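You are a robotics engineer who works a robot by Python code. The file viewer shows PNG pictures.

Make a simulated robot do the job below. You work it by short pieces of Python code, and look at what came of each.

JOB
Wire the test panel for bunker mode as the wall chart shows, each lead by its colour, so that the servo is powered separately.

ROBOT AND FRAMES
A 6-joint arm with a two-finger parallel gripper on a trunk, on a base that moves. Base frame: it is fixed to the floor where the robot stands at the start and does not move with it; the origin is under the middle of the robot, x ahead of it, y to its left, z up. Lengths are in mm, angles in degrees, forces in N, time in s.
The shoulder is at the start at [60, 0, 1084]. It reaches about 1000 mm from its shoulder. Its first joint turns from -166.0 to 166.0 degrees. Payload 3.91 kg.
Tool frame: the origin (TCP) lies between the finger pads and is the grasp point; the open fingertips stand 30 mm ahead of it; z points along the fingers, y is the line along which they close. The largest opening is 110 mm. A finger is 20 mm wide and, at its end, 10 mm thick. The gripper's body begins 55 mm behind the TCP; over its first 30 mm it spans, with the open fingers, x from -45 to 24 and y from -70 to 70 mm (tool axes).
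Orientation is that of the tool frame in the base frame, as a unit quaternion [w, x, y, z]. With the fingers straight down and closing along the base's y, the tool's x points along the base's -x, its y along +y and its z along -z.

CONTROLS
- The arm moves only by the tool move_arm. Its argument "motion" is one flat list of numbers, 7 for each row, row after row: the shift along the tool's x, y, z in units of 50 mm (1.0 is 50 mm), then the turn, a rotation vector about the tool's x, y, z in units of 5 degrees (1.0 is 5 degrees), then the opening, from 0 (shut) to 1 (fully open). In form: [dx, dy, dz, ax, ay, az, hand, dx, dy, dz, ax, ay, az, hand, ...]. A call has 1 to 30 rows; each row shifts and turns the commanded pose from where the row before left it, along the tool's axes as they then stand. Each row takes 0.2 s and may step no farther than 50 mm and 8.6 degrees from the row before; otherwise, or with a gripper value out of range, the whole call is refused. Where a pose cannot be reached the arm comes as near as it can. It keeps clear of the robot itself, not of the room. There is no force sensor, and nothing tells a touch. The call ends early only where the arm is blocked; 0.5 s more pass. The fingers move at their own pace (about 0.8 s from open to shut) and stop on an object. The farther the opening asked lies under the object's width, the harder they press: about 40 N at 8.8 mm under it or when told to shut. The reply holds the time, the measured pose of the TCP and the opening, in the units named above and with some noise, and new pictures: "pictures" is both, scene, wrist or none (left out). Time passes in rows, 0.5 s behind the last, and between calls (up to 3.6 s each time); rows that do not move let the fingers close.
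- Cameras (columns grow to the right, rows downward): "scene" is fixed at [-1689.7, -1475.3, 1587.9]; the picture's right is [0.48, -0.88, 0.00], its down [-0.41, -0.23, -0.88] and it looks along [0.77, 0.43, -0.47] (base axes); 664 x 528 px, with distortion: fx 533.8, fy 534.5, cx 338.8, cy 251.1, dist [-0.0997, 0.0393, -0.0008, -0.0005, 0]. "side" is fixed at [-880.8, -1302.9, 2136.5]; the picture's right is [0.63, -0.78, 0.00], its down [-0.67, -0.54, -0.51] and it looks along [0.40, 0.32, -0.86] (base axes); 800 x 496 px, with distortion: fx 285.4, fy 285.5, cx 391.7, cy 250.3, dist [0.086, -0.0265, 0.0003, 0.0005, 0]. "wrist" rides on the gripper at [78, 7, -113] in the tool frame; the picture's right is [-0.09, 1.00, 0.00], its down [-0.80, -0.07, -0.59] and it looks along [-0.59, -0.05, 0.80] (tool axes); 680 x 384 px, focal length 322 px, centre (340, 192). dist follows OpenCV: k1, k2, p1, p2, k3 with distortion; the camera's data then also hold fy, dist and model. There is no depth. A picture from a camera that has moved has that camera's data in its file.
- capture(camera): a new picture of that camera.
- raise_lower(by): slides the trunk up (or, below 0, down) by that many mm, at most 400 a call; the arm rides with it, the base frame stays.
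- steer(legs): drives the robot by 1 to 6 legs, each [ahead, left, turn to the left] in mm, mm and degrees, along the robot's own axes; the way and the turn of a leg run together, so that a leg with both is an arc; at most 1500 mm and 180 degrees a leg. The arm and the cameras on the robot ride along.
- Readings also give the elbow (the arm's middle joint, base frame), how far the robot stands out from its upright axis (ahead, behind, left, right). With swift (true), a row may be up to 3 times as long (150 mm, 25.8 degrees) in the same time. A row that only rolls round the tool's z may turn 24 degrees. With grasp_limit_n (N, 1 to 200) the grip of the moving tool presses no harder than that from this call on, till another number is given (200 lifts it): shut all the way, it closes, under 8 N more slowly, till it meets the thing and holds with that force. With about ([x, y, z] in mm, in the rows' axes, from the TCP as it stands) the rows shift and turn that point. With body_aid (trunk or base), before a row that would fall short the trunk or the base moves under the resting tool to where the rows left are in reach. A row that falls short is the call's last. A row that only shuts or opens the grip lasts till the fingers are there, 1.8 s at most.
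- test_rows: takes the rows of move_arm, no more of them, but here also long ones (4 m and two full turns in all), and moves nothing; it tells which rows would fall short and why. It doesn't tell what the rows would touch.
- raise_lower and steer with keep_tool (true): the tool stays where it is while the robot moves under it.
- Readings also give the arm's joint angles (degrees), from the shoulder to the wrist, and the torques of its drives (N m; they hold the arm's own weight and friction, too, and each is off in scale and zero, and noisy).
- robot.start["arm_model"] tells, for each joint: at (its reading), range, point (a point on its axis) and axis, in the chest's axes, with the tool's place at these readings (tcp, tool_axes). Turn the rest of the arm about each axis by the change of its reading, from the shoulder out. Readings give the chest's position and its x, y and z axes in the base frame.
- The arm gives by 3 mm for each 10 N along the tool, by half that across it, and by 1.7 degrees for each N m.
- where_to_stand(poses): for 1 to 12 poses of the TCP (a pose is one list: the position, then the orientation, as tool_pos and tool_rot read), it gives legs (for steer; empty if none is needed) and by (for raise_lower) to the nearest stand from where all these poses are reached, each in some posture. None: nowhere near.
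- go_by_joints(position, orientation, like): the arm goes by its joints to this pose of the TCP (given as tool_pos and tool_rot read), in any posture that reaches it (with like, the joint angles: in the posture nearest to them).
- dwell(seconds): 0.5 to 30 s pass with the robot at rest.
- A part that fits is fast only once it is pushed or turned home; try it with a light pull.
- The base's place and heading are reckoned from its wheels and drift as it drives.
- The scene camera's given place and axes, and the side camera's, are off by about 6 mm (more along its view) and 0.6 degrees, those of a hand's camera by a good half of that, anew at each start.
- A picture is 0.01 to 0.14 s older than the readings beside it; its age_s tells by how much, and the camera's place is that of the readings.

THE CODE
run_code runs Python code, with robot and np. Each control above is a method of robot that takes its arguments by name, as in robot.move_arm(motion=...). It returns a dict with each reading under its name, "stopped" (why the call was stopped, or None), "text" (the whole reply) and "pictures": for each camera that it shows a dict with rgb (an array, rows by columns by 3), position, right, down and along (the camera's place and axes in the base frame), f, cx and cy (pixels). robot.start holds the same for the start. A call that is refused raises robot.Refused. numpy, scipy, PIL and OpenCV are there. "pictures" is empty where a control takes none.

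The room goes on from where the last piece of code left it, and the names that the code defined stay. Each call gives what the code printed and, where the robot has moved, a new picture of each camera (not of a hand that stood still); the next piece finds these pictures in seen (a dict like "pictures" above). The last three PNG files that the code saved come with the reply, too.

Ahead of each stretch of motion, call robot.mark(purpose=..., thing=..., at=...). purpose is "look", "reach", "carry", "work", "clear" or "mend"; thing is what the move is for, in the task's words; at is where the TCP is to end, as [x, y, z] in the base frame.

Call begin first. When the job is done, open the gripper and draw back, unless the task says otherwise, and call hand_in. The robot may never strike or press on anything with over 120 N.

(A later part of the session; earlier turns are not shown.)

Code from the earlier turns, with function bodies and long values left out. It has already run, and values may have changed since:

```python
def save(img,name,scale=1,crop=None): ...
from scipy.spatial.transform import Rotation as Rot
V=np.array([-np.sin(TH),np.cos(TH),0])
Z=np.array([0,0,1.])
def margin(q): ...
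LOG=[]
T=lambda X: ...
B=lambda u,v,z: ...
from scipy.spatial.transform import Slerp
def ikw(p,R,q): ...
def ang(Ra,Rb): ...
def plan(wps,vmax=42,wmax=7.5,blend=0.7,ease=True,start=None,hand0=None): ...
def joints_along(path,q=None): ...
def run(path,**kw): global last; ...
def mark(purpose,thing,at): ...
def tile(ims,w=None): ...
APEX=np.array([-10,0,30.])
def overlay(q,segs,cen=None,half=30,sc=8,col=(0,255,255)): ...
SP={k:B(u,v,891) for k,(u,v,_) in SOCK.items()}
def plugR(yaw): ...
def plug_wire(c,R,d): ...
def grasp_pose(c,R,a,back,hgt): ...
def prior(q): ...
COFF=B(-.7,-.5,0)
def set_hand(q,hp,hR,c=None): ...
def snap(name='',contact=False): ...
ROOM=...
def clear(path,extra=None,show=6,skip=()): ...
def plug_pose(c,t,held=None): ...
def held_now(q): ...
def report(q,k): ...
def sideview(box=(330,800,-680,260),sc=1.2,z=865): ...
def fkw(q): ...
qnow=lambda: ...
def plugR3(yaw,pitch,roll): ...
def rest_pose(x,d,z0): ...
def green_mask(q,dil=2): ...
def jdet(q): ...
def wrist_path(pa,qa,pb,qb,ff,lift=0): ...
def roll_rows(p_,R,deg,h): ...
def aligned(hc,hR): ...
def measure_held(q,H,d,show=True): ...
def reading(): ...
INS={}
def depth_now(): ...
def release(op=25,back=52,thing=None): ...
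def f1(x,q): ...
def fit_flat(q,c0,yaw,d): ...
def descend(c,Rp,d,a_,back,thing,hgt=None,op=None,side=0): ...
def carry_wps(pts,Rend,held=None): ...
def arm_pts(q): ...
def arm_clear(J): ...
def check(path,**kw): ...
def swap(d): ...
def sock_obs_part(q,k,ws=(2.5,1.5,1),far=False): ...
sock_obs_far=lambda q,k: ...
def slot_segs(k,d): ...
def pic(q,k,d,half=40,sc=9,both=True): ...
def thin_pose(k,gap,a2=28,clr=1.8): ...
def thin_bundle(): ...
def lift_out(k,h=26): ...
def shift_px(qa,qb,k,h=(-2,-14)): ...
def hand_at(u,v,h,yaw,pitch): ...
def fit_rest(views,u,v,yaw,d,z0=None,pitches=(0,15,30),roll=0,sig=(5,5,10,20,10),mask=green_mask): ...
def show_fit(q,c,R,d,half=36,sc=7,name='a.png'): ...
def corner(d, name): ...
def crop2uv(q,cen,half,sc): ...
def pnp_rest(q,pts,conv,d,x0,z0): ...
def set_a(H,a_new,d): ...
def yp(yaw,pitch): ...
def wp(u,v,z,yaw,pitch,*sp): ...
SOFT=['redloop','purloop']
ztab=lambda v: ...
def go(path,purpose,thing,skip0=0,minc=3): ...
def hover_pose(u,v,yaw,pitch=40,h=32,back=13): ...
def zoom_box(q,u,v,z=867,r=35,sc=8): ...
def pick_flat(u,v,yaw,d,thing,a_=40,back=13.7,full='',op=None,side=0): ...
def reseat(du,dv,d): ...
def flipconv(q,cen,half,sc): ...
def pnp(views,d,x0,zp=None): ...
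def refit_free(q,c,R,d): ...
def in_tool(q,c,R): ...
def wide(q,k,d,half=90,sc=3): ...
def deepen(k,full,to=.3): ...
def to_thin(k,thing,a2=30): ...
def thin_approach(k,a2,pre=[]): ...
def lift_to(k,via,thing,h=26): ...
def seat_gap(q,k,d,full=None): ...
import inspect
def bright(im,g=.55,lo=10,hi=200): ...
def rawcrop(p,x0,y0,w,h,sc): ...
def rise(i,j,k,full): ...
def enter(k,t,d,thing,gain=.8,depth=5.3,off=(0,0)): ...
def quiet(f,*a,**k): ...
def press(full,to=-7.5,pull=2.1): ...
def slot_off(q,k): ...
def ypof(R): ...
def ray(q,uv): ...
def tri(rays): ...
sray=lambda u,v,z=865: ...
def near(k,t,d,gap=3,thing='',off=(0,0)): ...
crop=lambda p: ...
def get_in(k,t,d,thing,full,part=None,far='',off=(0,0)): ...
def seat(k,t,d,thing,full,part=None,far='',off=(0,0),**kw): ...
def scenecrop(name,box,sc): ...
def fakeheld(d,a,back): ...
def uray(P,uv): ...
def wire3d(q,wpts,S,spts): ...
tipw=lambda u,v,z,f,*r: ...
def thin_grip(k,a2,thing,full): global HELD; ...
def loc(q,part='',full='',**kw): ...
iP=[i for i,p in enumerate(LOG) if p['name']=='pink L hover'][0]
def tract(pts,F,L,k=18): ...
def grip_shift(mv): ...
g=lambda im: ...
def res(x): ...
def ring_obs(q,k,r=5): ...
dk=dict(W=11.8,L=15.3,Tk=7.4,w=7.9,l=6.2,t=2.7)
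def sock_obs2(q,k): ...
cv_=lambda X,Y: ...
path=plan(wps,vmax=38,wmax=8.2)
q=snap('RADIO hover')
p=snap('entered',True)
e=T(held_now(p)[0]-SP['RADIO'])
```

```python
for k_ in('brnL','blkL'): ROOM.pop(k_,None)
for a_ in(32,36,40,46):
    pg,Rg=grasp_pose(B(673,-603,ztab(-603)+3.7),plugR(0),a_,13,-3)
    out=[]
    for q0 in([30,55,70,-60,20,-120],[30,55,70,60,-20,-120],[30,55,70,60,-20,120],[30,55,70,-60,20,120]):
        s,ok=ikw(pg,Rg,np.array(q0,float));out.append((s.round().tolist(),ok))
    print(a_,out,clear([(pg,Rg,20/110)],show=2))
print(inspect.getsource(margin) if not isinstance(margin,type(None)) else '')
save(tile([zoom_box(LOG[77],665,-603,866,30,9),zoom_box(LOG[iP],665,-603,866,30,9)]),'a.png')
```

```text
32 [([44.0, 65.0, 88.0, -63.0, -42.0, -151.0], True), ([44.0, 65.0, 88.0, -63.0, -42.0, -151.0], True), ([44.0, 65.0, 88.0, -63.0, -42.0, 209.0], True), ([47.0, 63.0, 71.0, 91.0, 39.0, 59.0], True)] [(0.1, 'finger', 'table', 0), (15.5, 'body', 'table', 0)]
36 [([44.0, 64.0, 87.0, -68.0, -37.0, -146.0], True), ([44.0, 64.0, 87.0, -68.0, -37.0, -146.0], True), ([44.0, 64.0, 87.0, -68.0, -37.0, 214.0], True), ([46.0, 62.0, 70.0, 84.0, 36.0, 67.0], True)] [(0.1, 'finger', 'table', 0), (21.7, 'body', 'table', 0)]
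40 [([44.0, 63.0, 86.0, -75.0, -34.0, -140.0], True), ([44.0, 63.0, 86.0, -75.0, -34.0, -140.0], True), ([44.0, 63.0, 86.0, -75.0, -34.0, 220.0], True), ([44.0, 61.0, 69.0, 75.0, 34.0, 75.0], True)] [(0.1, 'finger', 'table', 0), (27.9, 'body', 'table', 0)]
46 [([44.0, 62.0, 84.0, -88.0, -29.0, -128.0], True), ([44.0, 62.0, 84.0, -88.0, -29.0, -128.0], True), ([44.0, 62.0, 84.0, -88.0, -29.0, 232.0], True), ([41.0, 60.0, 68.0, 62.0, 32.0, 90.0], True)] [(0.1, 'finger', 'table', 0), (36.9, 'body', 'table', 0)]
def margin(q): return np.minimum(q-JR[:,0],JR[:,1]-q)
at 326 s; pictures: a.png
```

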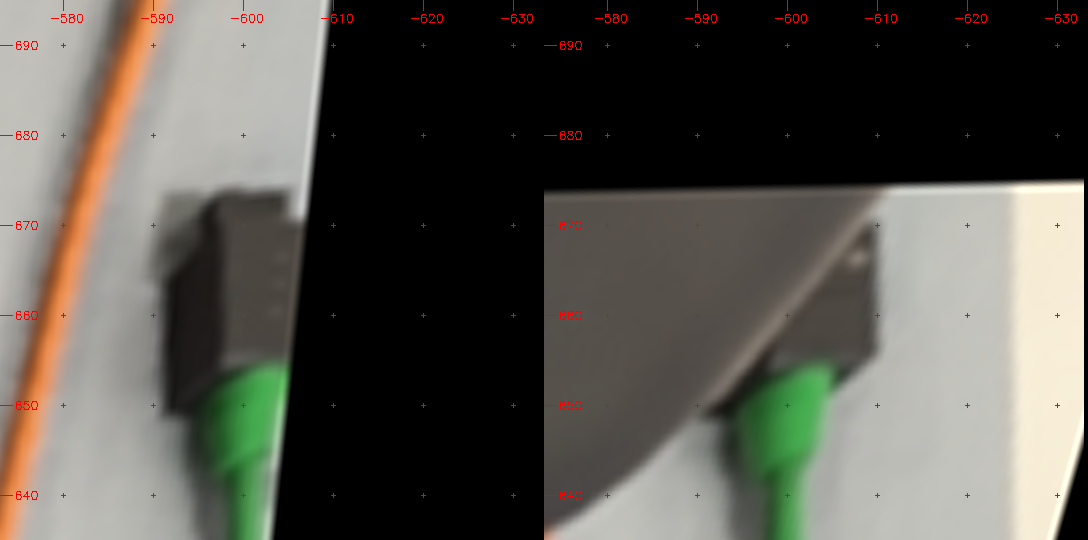

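```python
ROOM['bluloop']=(548,626,-185,-125,800,1010);SOFT.append('bluloop')
a0=INS['pc']+INS['home']*Z;Rr=INS['Rc'];w1=a0-46*Rr[:,2]
ph,Rh=hover_pose(412.7,-603.1,179.6,36)
sl=Slerp([0,1],Rot.from_matrix([Rr,Rh]));print(ang(Rr,Rh))
wps=[(w1,Rr,None,.8),(B(560,-300,980),sl(.15).as_matrix(),None),(B(470,-520,975),sl(.75).as_matrix(),None),(ph+B(0,4,22),sl(.98).as_matrix(),22/110),(ph,Rh,None,.6)]
path=plan(wps,start=(a0,Rr),hand0=20/110,wmax=8);ok,cl=check(path,skip=SOFT);print(clear(path[3:],skip=[k for k in ROOM if k not in SOFT],show=4));print(joints_along(path).round()[::3]);assert ok and cl>5
w1,Rr=release(op=20,back=46);path=plan(wps,wmax=8)
mark('clear','blue lead',path[2][0]);run(path[:3]);mark('reach','green lead',ph);run(path[3:])
q=snap('green hover');save(zoom_box(q,420,-603,866),'a.png')
c,Rp=fit_flat(q,B(412.7,-603.1,ztab(-603)+dk['Tk']/2),179.6,dk)
save(tile([bright(overlay(q,S_,cen=c-5*Rp[:,0],half=26,sc=14),.7,10,200) for S_ in([],plug_wire(c,Rp,dk))]),'b.png')
```

```text
122.65034293452086
19 rows; nan 0 end q [ 33.  69.  61. -26.  98. -25.] margin [131.  49.  59. 121.  17.  50.] forearm: wall 66, above 1015 -52
  clear [(13.8, 'finger', 'ctrl', 0), (21.2, 'finger', 'recv', 0), (30.4, 'finger', 'servo', 0), (31.4, 'finger', 'table', 18)]
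[(15.3, 'body', 'pinloop', 0), (23.2, 'back', 'pinloop', 0), (53.8, 'finger', 'pinloop', 0), (59.1, 'body', 'whiloop', 0)]
[[  10.   52.   76.   43.   68. -122.]
 [  15.   45.   80.   31.   70. -109.]
 [  19.   43.   81.   16.   72.  -88.]
 [  22.   46.   79.    1.   76.  -68.]
 [  26.   51.   75.  -11.   84.  -50.]
 [  30.   60.   68.  -21.   93.  -34.]
 [  33.   69.   61.  -26.   98.  -25.]]
t 326.5 at [ 619.43 -198.57  922.3 ] err [-0.54 -0.11 -0.55] deg 0.43 open 19.6 stopped None q [   9.    53.4   76.2   44.5   65.9 -123.8] chestz 1084.8
t 327.7 at [ 593.85 -258.53  967.9 ] err [-0.83 -0.23  0.96] deg 0.13 open 19.6 stopped None q [  13.6   47.1   78.    36.7   70.2 -115.6] chestz 1084.8
t 332.0 at [ 444.52 -603.35  917.  ] err [-0.27 -0.53  0.08] deg 0.26 open 21.7 stopped None q [ 32.9  69.1  60.6 -26.1  98.2 -24.8] chestz 1085.3
flat [ 412.06 -602.21  180.28] 0.19
at 332 s; pictures: scene, wrist, side, a.png, b.png
```

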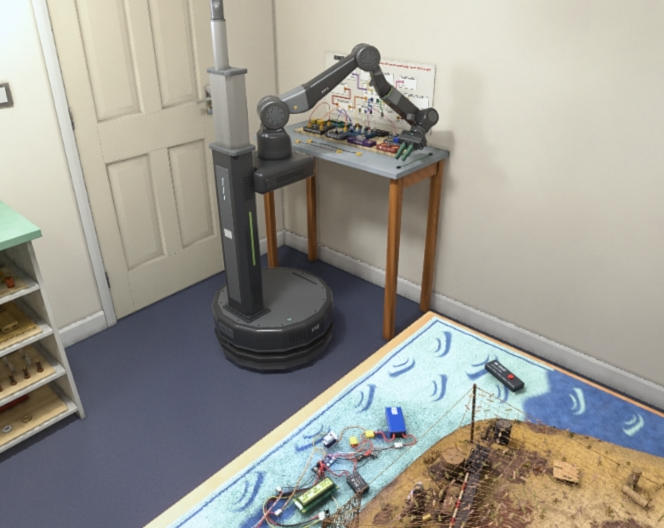

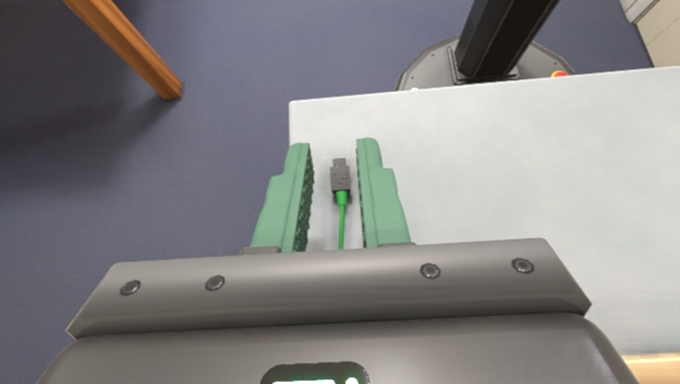

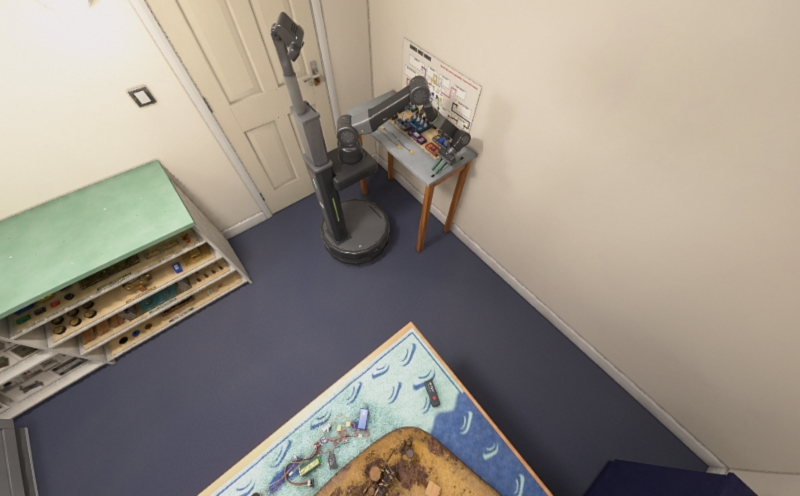

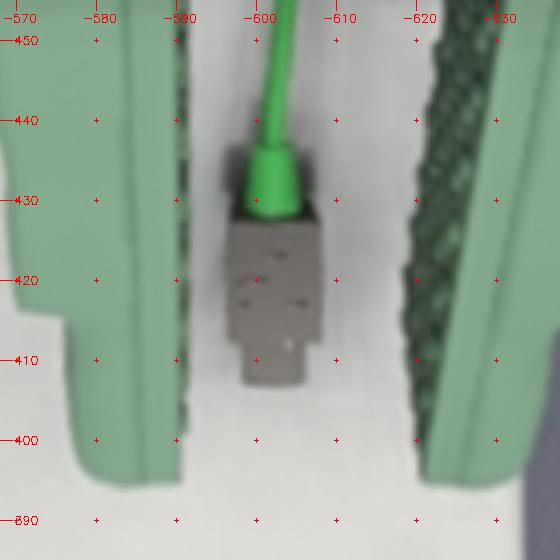

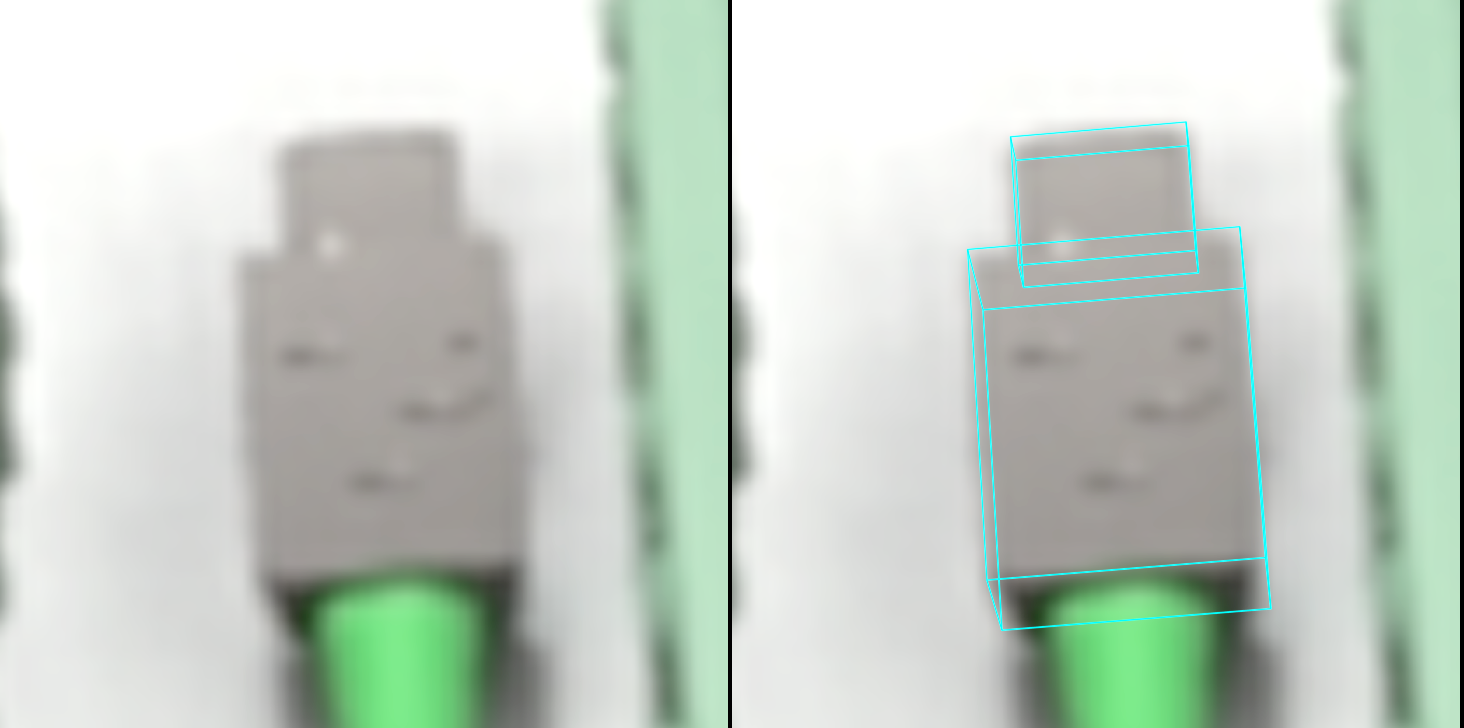

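```python
HELD=pick_flat(412.1,-602.2,180,dk,'green lead',a_=36,back=13.0)
lead=[(412,-602,863),(390,-600,905),(305,-585,1000),(370,-440,1000),(445,-290,960),(500,-250,935),(556,-243,918)]
for k_ in(20,50):
    F=tract(np.array(lead,float),(671,-603),259,k_);print(F[::12].round().tolist(),F[-1].round(),'corner %.0f'%np.min(np.linalg.norm(np.maximum(np.c_[524-F[:,0],-517-F[:,1]],0),axis=1)),'black %.0f'%np.min(np.linalg.norm(F-[449,-365],axis=1)))
```

```text
flat [ 412.06 -602.21  180.28] 0.19
  clear [(0.1, 'finger', 'table', 0), (21.7, 'body', 'table', 0), (29.5, 'body', 'board', 0)]
t 333.3 at [ 443.14 -603.16  886.3 ] err [-0.84 -1.59  0.44] deg 0.46 open 19.7 stopped None q [ 32.6  71.7  61.  -26.6  95.2 -23.8] chestz 1085.4
flat [ 412.46 -603.69 -180.54] 0.32
apex height 1.1 clear 0.5 side -0.6
t 334.3 at [ 443.21 -600.37  885.2 ] err [-0.77  1.2  -0.66] deg 0.47 open 10.9 stopped None q [ 32.6  71.7  61.  -26.6  95.3 -23.9] chestz 1085.3
nose [ 0.74 -0.03  8.71] e 0.08 rear [-0.3]
held [-0.17 -0.07 38.99] a=36.2 finger clearance 1.2
[[651.0, -603.0], [641.0, -603.0], [630.0, -603.0], [603.0, -602.0], [554.0, -601.0], [500.0, -598.0], [500.0, -598.0], [500.0, -598.0], [489.0, -582.0], [475.0, -550.0], [468.0, -507.0], [467.0, -496.0], [468.0, -482.0], [469.0, -474.0], [471.0, -468.0]] [ 473. -460.] corner 51 black 98
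[[621.0, -603.0], [611.0, -603.0], [600.0, -603.0], [572.0, -602.0], [520.0, -600.0], [462.0, -596.0], [462.0, -596.0], [456.0, -589.0], [442.0, -563.0], [434.0, -522.0], [434.0, -475.0], [435.0, -461.0], [439.0, -445.0], [443.0, -434.0], [446.0, -425.0]] [ 452. -416.] corner 72 black 51
at 334 s; pictures: scene, wrist, side, a.png
```

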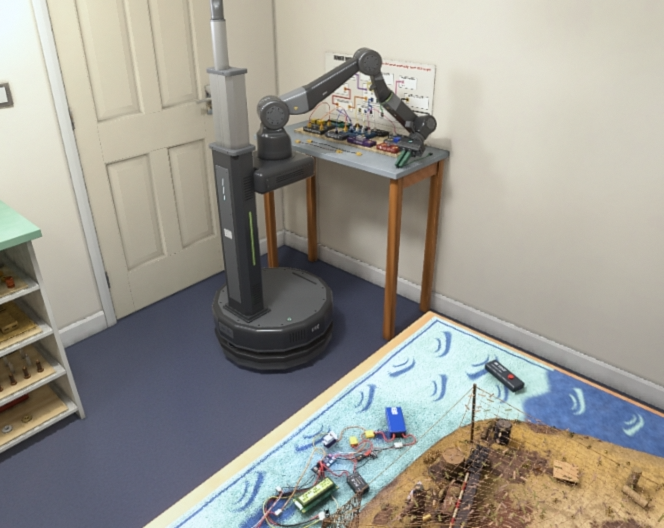

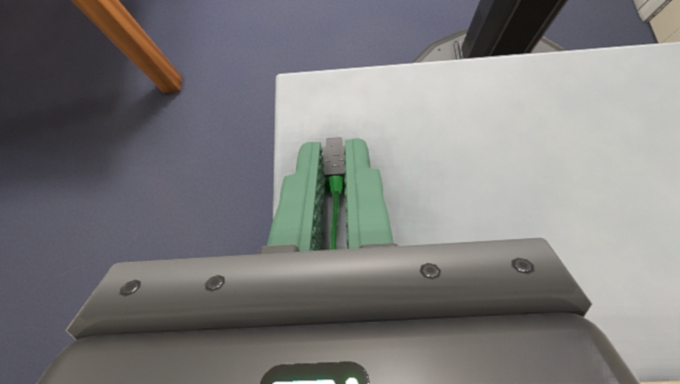

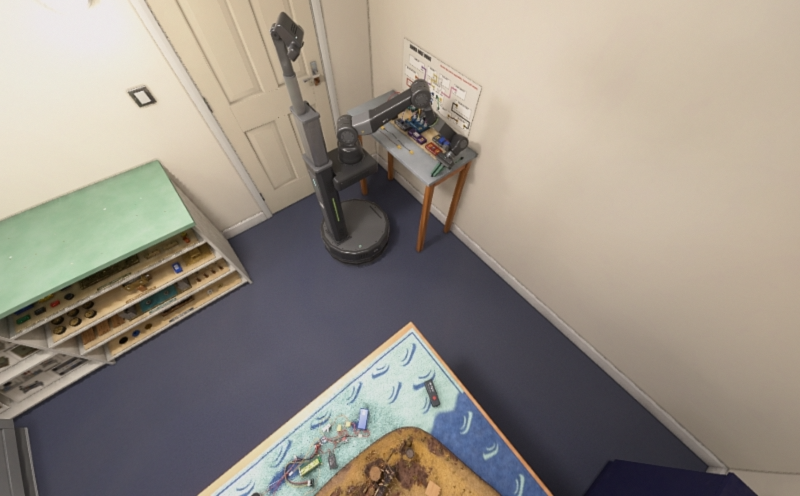

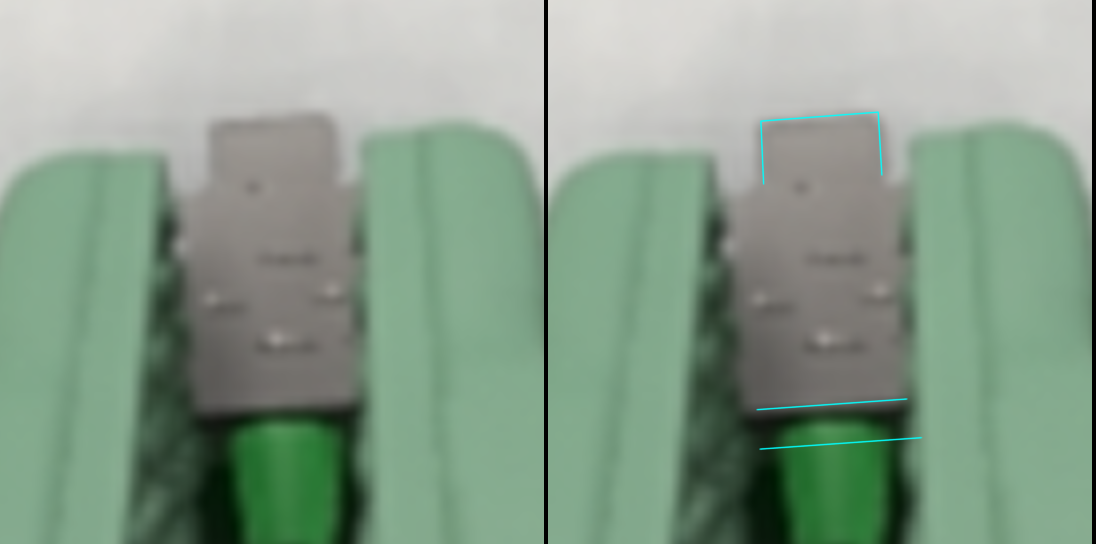

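```python
a,R=plug_pose(SP['SIG']+27*Z,-V);c0=held_now(LOG[-1])[0]
wps=carry_wps([(c0+B(-8,1,22),0,.6),(B(375,-598,925),.04),(B(312,-582,995),.18),(B(372,-440,1000),.45),(B(445,-290,962),.8),(B(500,-250,938),.97)],R)+[(a-COFF,R,None,.6)]
path=plan(wps,vmax=42,wmax=7.8)
go(path,'carry','green lead',1)
q=snap('SIG hover');save(sideview(),'b.png');save(wide(q,'SIG',dk,70,5),'a.png')
```

```text
20 rows; nan 0 end q [  16.   46.   85.   38.   66. -127.] margin [127.  52.  53. 126.  21.  45.] forearm: wall 118, above 1015 -41
  clear [(20.5, 'finger', 'svbody', 19), (21.8, 'finger', 'horn', 19), (28.0, 'finger', 'servo', 19)]
  soft [(38.5, 'back', 'pinloop', 19), (39.5, 'body', 'pinloop', 19), (48.2, 'body', 'whiloop', 19)]
t 339.4 at [ 555.65 -266.91  949.8 ] err [-0.83 -0.68 -0.33] deg 0.15 open 10.9 stopped None q [  16.    46.1   84.8   38.3   66.  -127.4] chestz 1085.4
at 339 s; pictures: scene, wrist, side, b.png, a.png
```

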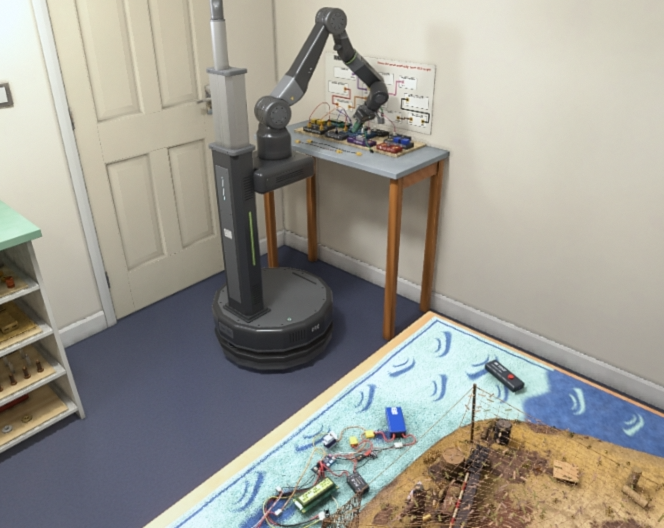

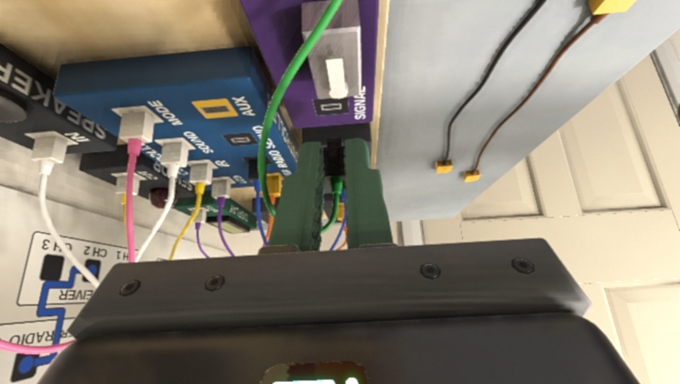

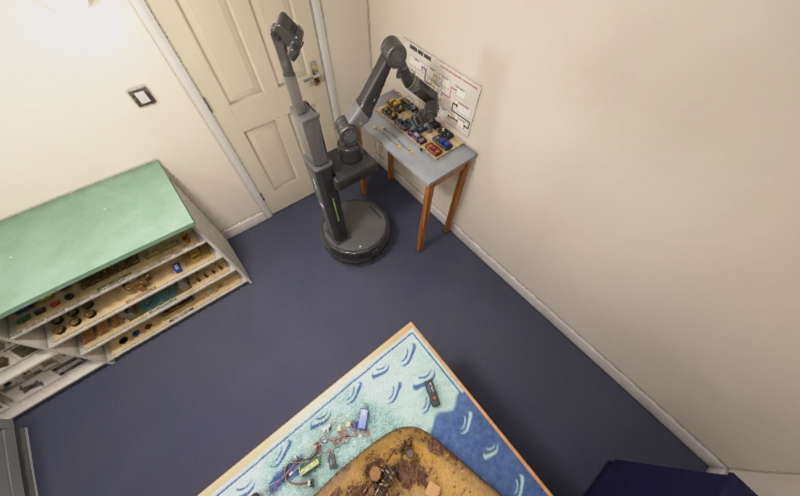

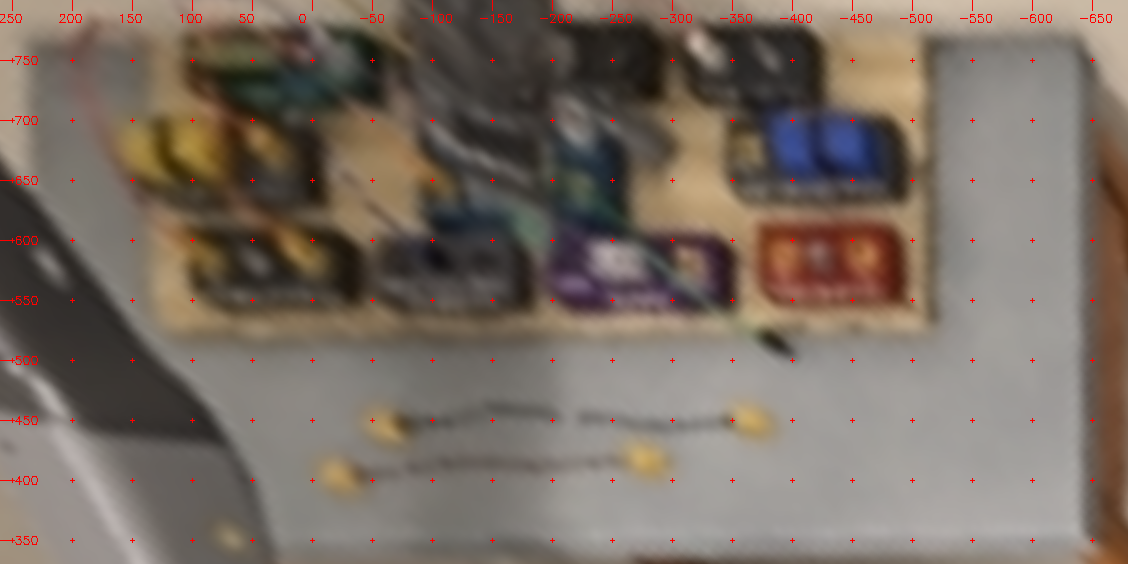

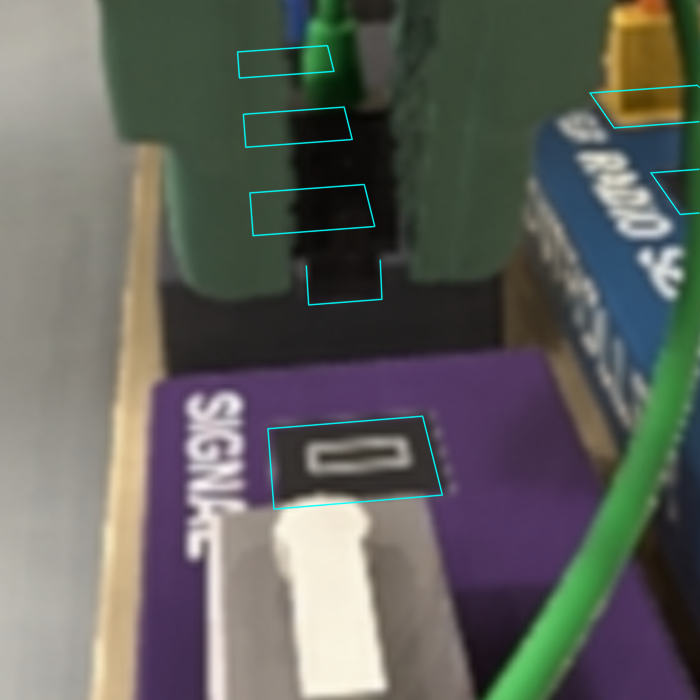

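```python
loc(q,full='AUX SERVO MODE/p');print(ring_obs(q,'SIG',3));report(q,'SIG')
loc(q,full='SIG AUX SERVO MODE/p');print(ring_obs(q,'SIG',3));report(q,'SIG')
for i,p in enumerate(LOG):
    if p['name'] in('RADIO hover','RADIO near','MODE hover','MODE near') : 
        try: print(i,p['name'],np.round(ring_obs(p,'SIG',3),2))
        except Exception as e: print(i,e)
```

```text
loc res {'AUX': [0.1, 0.1], 'SERVO': [-0.0, 0.1], 'MODE': [-0.1, -0.2]} shift [-0.48 -0.24 -0.14]
(np.float64(0.23543208744376898), np.float64(-0.08942195773124695), 0.9123672246932983)
plug-sock [-0.38 -0.07 26.29] cmd-hand [1.13 0.55 0.7 ] tilt [-0.04  0.05 -0.2 ] torq [-0.62, -24.11, 0.91, -4.55, -0.55, 0.23, -0.05]
loc res {'SIG': [0.1, 0.0], 'AUX': [0.1, 0.1], 'SERVO': [-0.1, 0.0], 'MODE': [-0.0, -0.2]} shift [-0.59 -0.36  0.01]
(np.float64(0.13369401823729277), np.float64(0.004743767902255058), 0.912666380405426)
plug-sock [-0.48 -0.19 26.43] cmd-hand [1.24 0.67 0.55] tilt [-0.05  0.07 -0.22] torq [-0.62, -24.11, 0.91, -4.55, -0.55, 0.23, -0.05]
95 MODE hover [0.04 0.12 0.88]
96 MODE near [ 0.49 -0.52  0.83]
110 MODE hover [0.23 0.12 0.87]
111 MODE near [0.02 0.09 0.81]
126 MODE hover [ 0.16 -0.01  0.86]
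127 MODE near [0.08 0.02 0.81]
159 RADIO hover [0.42 4.36 0.49]
160 RADIO near [ 0.1  -0.02  0.98]
at 339 s; pictures: none, as the robot has not moved
```

```python
r=seat('SIG',-V,dk,'green lead','AUX SERVO MODE/p',part='',off=(0.05,.75))
```

```text
t 340.4 at [ 556.3  -267.47  931.4 ] err [-0.58 -2.11 -0.68] deg 0.10 open 10.9 stopped None q [  16.    48.2   84.5   38.6   64.8 -128.9] chestz 1085.4
loc res {'AUX': [-0.0, 0.1], 'SERVO': [0.2, 0.0], 'MODE': [-0.1, -0.2]} shift [-0.4  -0.75  0.09]
plug-sock [-0.18 -0.59  8.75] cmd-hand [1.17 1.93 0.2 ] tilt [-0.08  0.09  0.01] torq [-1.15, -23.64, 0.67, -4.53, -0.48, 0.3, -0.04]
t 342.3 at [ 555.88 -264.8   926.3 ] err [-1.18 -0.51  1.77] deg 0.55 open 10.9 stopped None q [  16.1   48.9   84.6   39.5   64.4 -130.1] chestz 1085.5
   plug-sock [-0.03  1.7   2.66] cmd 1.0 torq [  0.17 -20.96  -2.59  -1.58  -0.85  -0.05]
weak ring SERVO 0.49699389934539795
weak ring SERVO 0.5047945976257324
loc res {'AUX': [-0.1, 0.1], 'SERVO': [0.5, 0.0], 'MODE': [-0.1, -0.1]} shift [-0.46 -0.31  1.18]
plug-sock [-0.32  1.6   3.72] cmd-hand [ 1.67  1.08 -2.13] tilt [ 0.41 -0.28  0.07] torq [0.17, -20.96, 0.75, -2.59, -1.58, -0.85, -0.05]
t 343.3 at [ 555.92 -264.07  921.1 ] err [-1.14  0.22  5.07] deg 0.57 open 10.9 stopped None q [  16.2   49.6   84.4   39.7   64.2 -130.4] chestz 1085.7
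plug-sock [ 0.2   1.98 -0.83] cmd-hand [ 1.12  0.78 -6.02] tilt [ 0.56 -0.23  0.08] torq [2.91, -14.02, 0.9, -1.11, -2.92, -1.95, -0.22]
t 344.2 at [ 556.3  -264.39  922.2 ] err [-0.76 -0.1  -2.73] deg 0.44 open 10.9 stopped None q [  15.9   48.9   85.1   39.4   63.3 -130.2] chestz 1083.9
plug-sock [-0.09  1.78 -0.28] cmd-hand [1.53 0.57 2.03] tilt [-0.2  -0.37 -0.03] torq [0.1, -26.34, 0.72, -3.35, -1.11, 1.01, -0.07]
rose by 0.55 hm -0.7
at 344 s; pictures: scene, wrist, side, a.png
```

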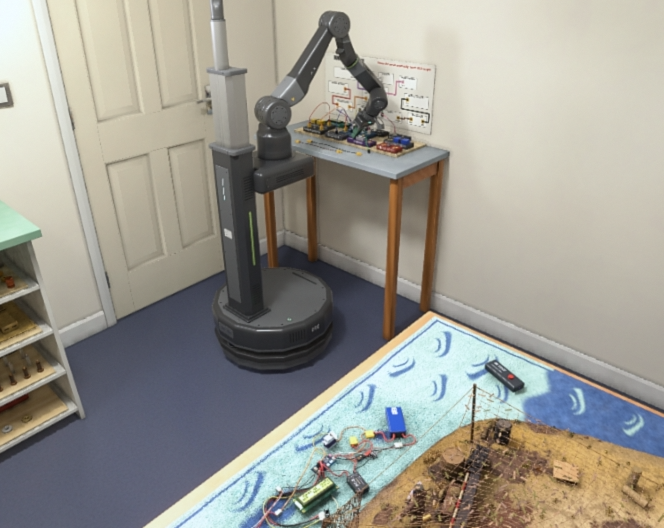

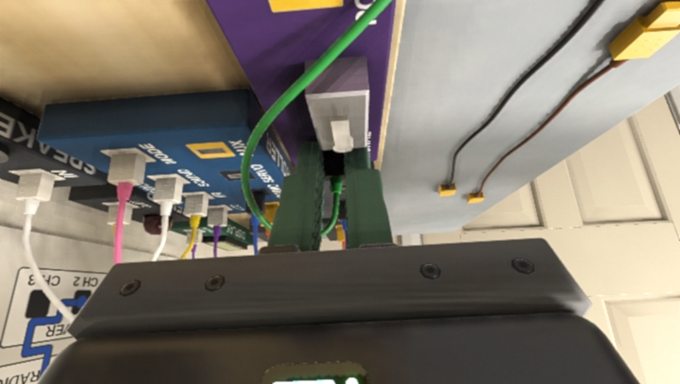

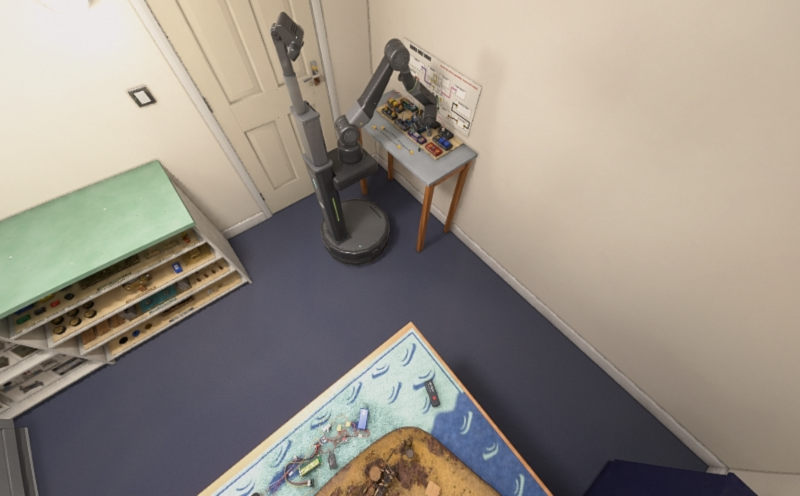

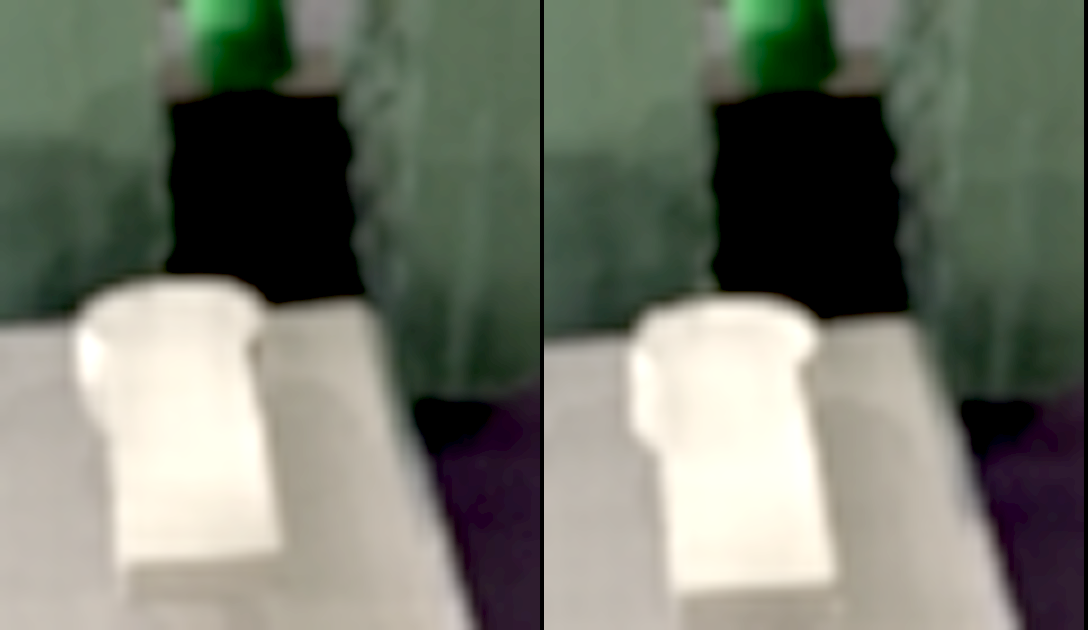

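```python
for p in r: set_hand(p,*prior(p));loc(p,full='AUX MODE/p SPK/p SOUND/p');report(p,'SIG');print(clear([(p['hp'],p['hR'],11/110)],show=3))
save(sideview((430,630,-470,-280),4),'a.png')
save(tile([scenecrop('scene',(345,120,395,165),16),scenecrop('side',(400,120,445,165),16)]),'b.png')
```

```text
loc res {'AUX': [0.2, 0.1], 'MODE': [-0.1, -0.1], 'SPK': [-0.0, -0.0], 'SOUND': [-0.0, 0.0]} shift [-0.66 -0.46  0.23]
plug-sock [ 0.32  2.15 -0.95] cmd-hand [ 1.01  0.61 -5.91] tilt [ 0.55 -0.24  0.06] torq [0.1, -26.34, 0.72, -3.35, -1.11, 1.01, -0.07]
[(-0.2, 'finger', 'servo', 0), (4.6, 'finger', 'svbody', 0), (6.7, 'finger', 'horn', 0)]
loc res {'AUX': [0.2, 0.1], 'MODE': [-0.1, -0.1], 'SPK': [0.0, 0.0], 'SOUND': [-0.1, 0.0]} shift [-0.59  0.03  0.3 ]
plug-sock [ 0.22  2.2  -0.53] cmd-hand [1.24 0.15 2.28] tilt [-0.2  -0.4  -0.05] torq [0.1, -26.34, 0.72, -3.35, -1.11, 1.01, -0.07]
[(0.4, 'finger', 'servo', 0), (5.3, 'finger', 'svbody', 0), (7.6, 'finger', 'horn', 0)]
at 344 s; pictures: a.png, b.png
```

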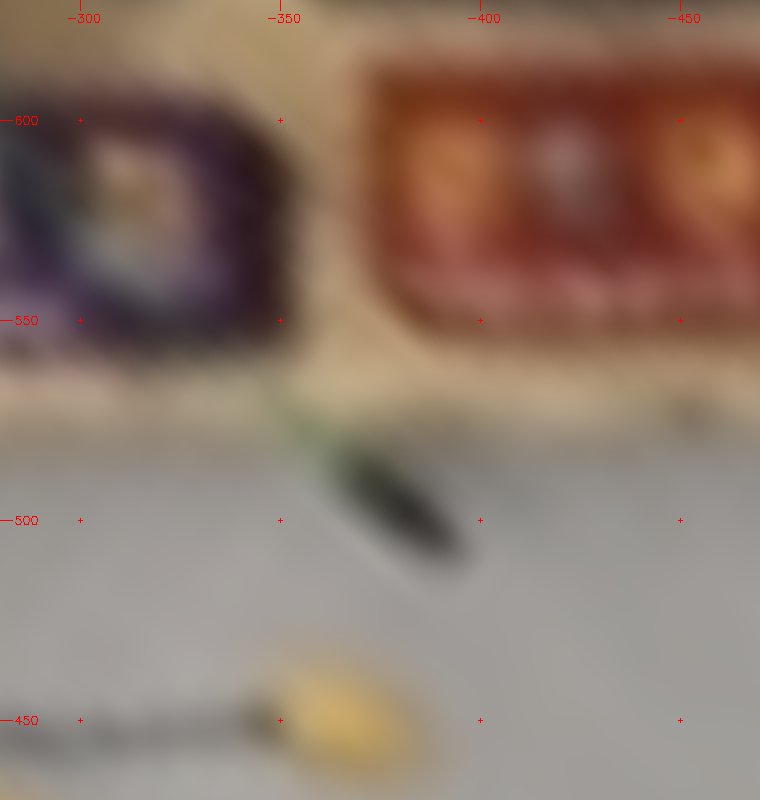

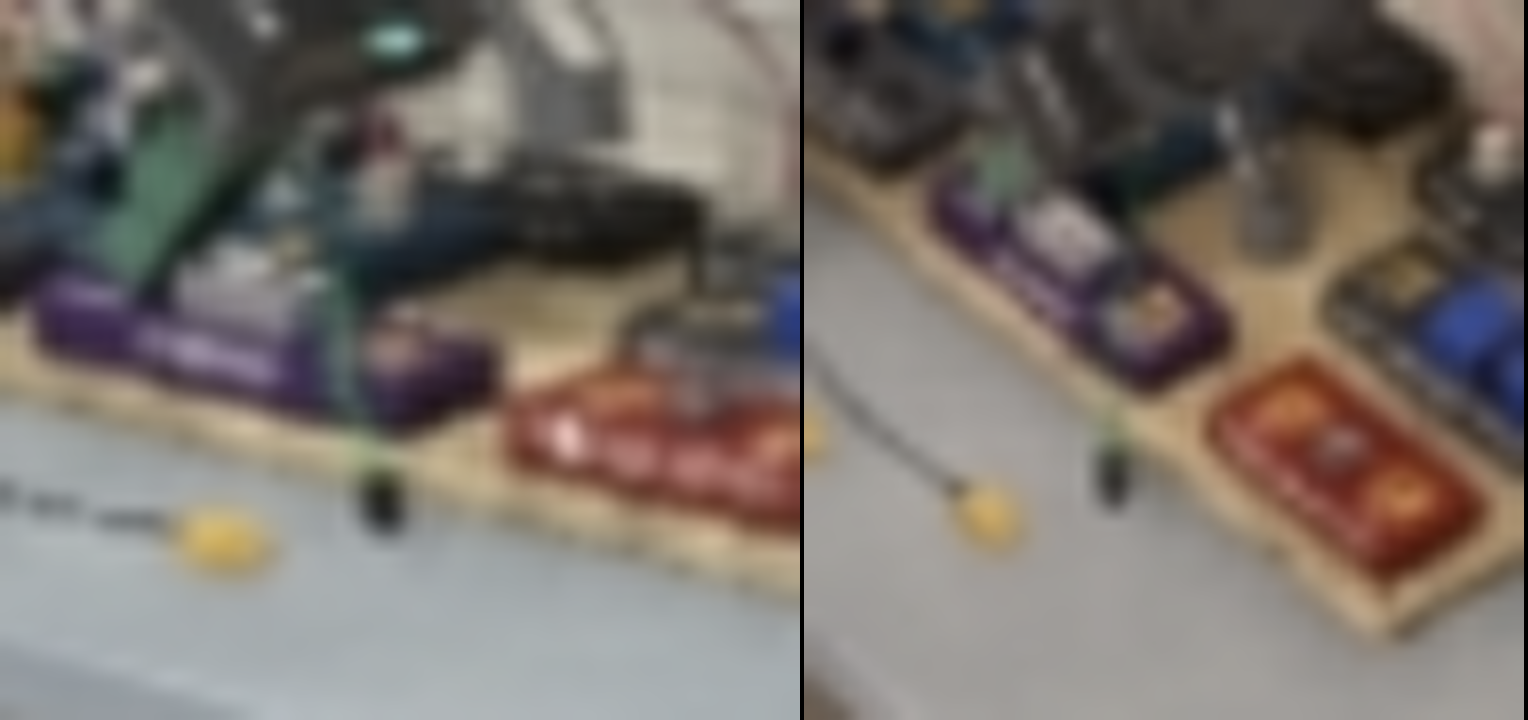

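```python
a0=INS['pc']+INS['home']*Z;Rr=INS['Rc'];w1=a0-52*Rr[:,2]
ph,Rh=hover_pose(495,-390,-128,68,h=42)
sl=Slerp([0,1],Rot.from_matrix([Rr,Rh]));print(ang(Rr,Rh))
wps=[(w1,Rr,None,.8),(B(525,-335,985),sl(.45).as_matrix(),None),(ph+B(-2,3,22),sl(.95).as_matrix(),24/110),(ph,Rh,None,.6)]
path=plan(wps,start=(a0,Rr),hand0=20/110,wmax=8);ok,cl=check(path,skip=SOFT);print(clear(path,skip=[k for k in ROOM if k not in SOFT],show=4));print(joints_along(path).round()[::3]);assert ok and cl>5
w1,Rr=release(op=20,back=52);path=plan(wps,wmax=8)
mark('clear','green lead',path[2][0]);run(path[:3]);mark('reach','green lead',ph);run(path[3:])
q=snap('green 2 hover');save(zoom_box(q,500,-385,868),'a.png')
```

```text
68.77335973781781
12 rows; nan 0 end q [  7.  44.  99. -24.  51. -41.] margin [146.  70.  53. 126.  47.  43.] forearm: wall 123, above 1015 40
  clear [(5.7, 'finger', 'svbody', 0), (7.3, 'finger', 'horn', 0), (14.2, 'finger', 'servo', 0), (18.5, 'finger', 'reg', 11)]
[(37.7, 'back', 'pinloop', 0), (38.7, 'body', 'pinloop', 0), (49.4, 'body', 'whiloop', 0), (53.4, 'wrist', 'pinloop', 0)]
[[  17.   48.   84.   38.   66. -129.]
 [  17.   41.   87.   27.   63. -113.]
 [  12.   37.   93.    6.   54.  -85.]
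 [   8.   40.   98.  -17.   51.  -53.]]
t 345.1 at [ 556.14 -265.46  920.9 ] err [-0.92 -1.17 -1.93] deg 0.17 open 19.9 stopped None q [  16.2   49.3   84.7   39.4   64.  -130.2] chestz 1085.9
t 346.3 at [ 548.73 -305.99  968.6 ] err [-1.37 -2.68  0.07] deg 0.34 open 19.9 stopped None q [  18.3   43.1   84.8   32.2   65.9 -121.8] chestz 1085.9
t 348.5 at [ 504.72 -379.38  932.8 ] err [-0.19 -1.67  0.04] deg 0.26 open 23.8 stopped None q [  7.   44.5  99.1 -24.5  50.5 -41.2] chestz 1085.9
at 348 s; pictures: scene, wrist, side, a.png
```

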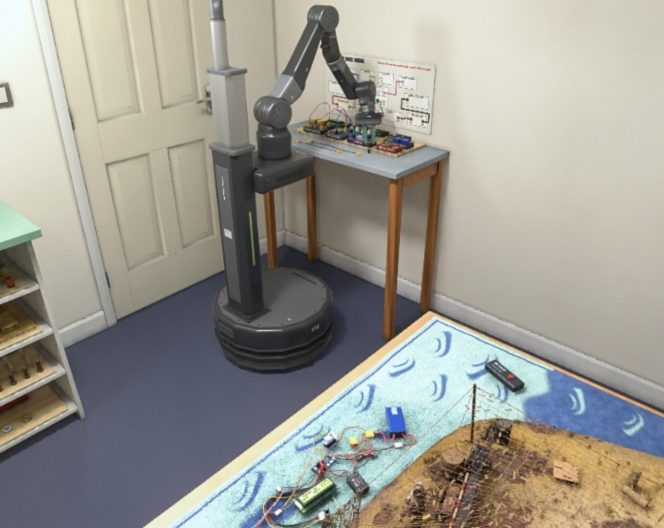

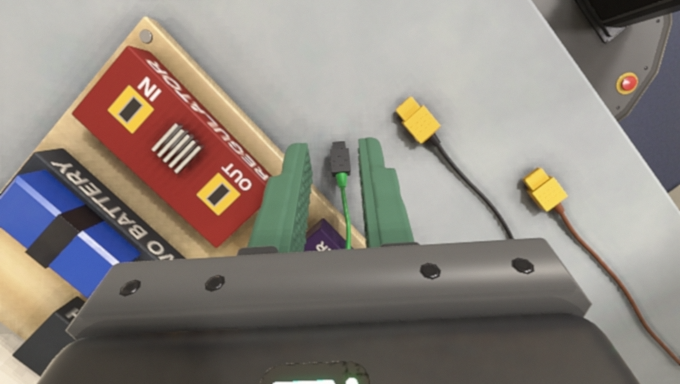

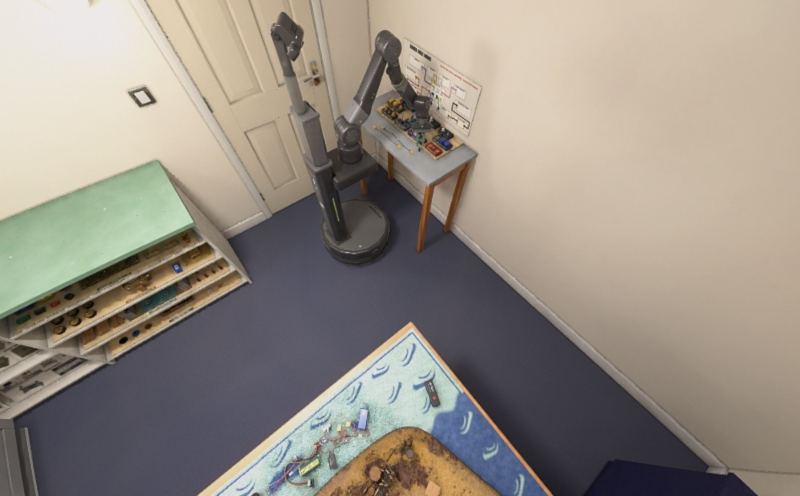

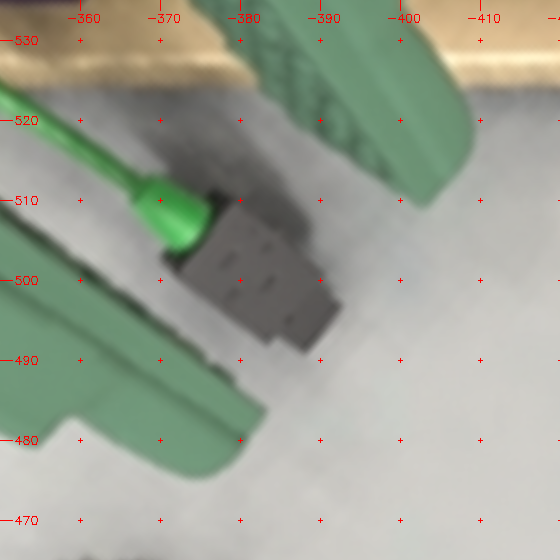

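```python
loc(q,full='ROUT RIN',keep=True)
cen=B(501,-382,868)
im=overlay(q,[],cen=cen,half=27,sc=17);save(bright(im,.9,20,170),'a.png')
```

```text
loc res {'ROUT': [0.1, 0.0], 'RIN': [-0.0, -0.0]} shift [-0.58  0.59  0.08]
at 348 s; pictures: a.png
```

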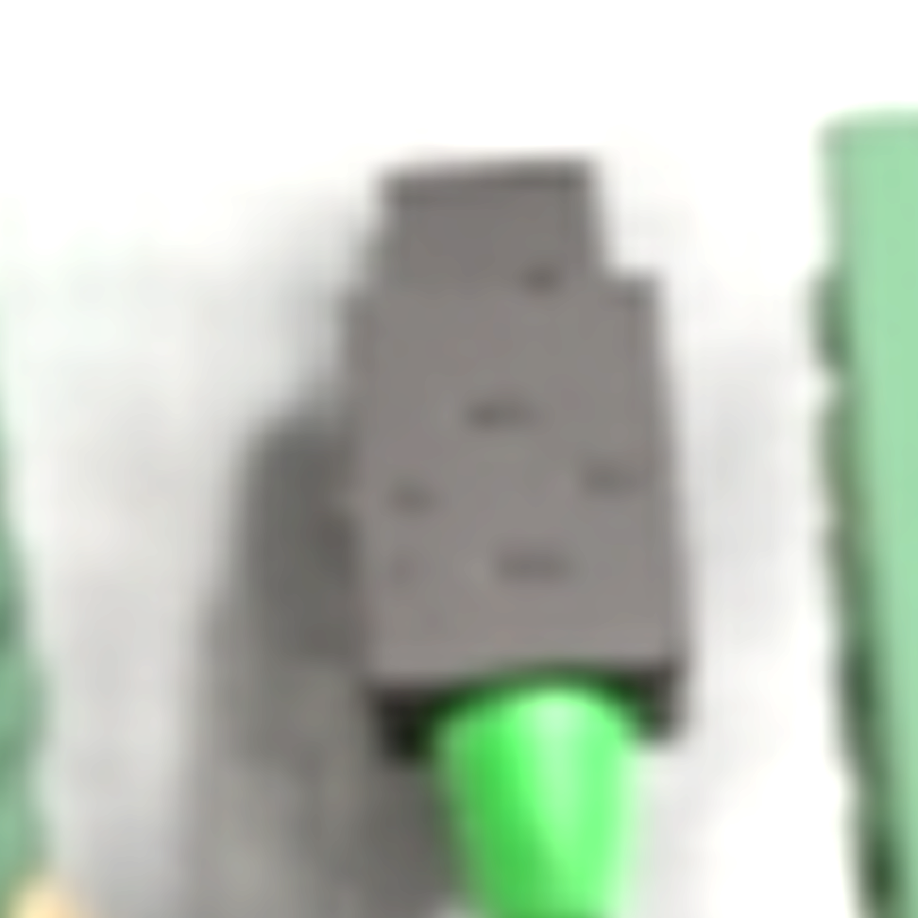

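```python
import inspect
q=LOG[-1];print(q.get('name'),qnow())
cen=B(501,-382,868);conv=crop2uv(q,cen,27,17)
pts=dict(nflt=(378,172),nfrt=(592,157),bflt=(342,290),bfrt=(660,273),brlt=(366,685),brrt=(692,660),brlb=(388,760),brrb=(680,738))
c,Rp,x=pnp([(q,pts,conv)],dk,[495,-387,865,-128,28,5],(ztab(-387)+.1,.6))
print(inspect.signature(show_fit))
save(tile([overlay(q,[],cen=cen,half=27,sc=12),overlay(q,plug_wire(c,Rp,dk),cen=cen,half=27,sc=12)]),'a.png')
save(wide(q) if False else bright(q['rgb'],.7,10,230),'b.png')
```

```text
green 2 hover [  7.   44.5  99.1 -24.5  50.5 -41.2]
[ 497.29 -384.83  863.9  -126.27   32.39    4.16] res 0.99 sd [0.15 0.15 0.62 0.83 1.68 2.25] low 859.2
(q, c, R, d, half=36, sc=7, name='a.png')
at 348 s; pictures: a.png, b.png
```

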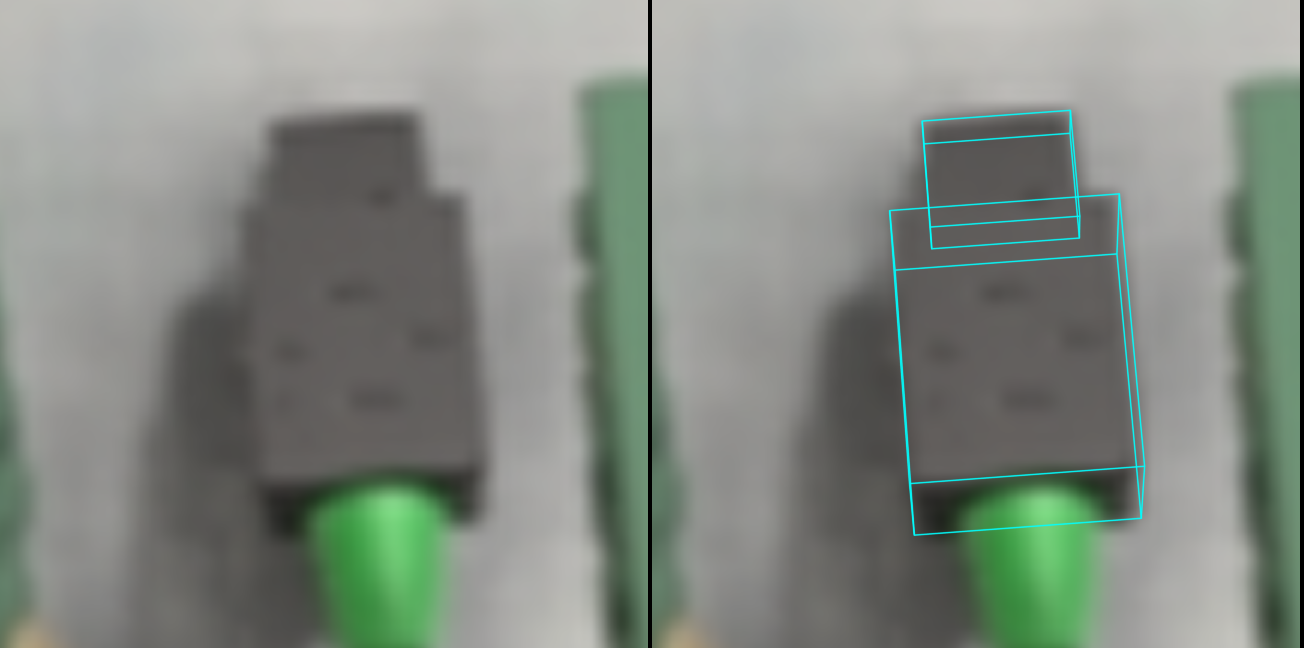

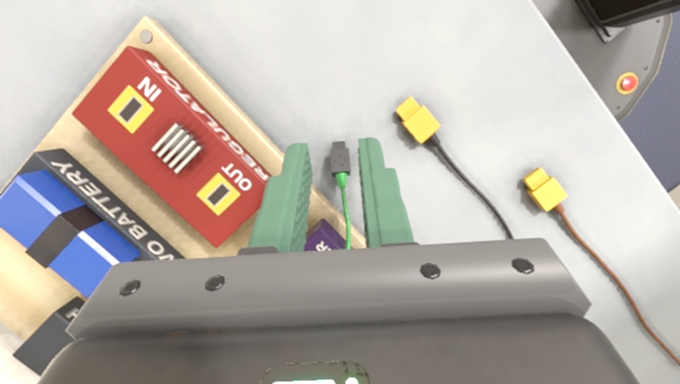

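```python
pg,Rg=grasp_pose(c,Rp,40,13.7,-3.6)
print(T(pg),T(pg+Rg@APEX),clear([(pg,Rg,20/110)],show=3),ikw(pg,Rg) if True else 0)
```

```text
Traceback (most recent call last):
  File "code192", line 3, in <module>
    print(T(pg),T(pg+Rg@APEX),clear([(pg,Rg,20/110)],show=3),ikw(pg,Rg) if True else 0)
                                                             ~~~^^^^^^^
TypeError: ikw() missing 1 required positional argument: 'q'
at 348 s; pictures: none, as the robot has not moved
```

```python
print(T(pg),T(pg+Rg@APEX),clear([(pg,Rg,20/110)],show=3),ikw(pg,Rg,qnow()))
```

```text
[ 503.66 -373.28  899.77] [ 505.48 -374.1   868.21] [(2.9, 'finger', 'board', 0), (7.2, 'finger', 'table', 0), (13.1, 'finger', 'reg', 0)] (array([  7.24,  46.87, 102.81, -26.87,  39.77, -36.2 ]), True)
at 348 s; pictures: none, as the robot has not moved
```

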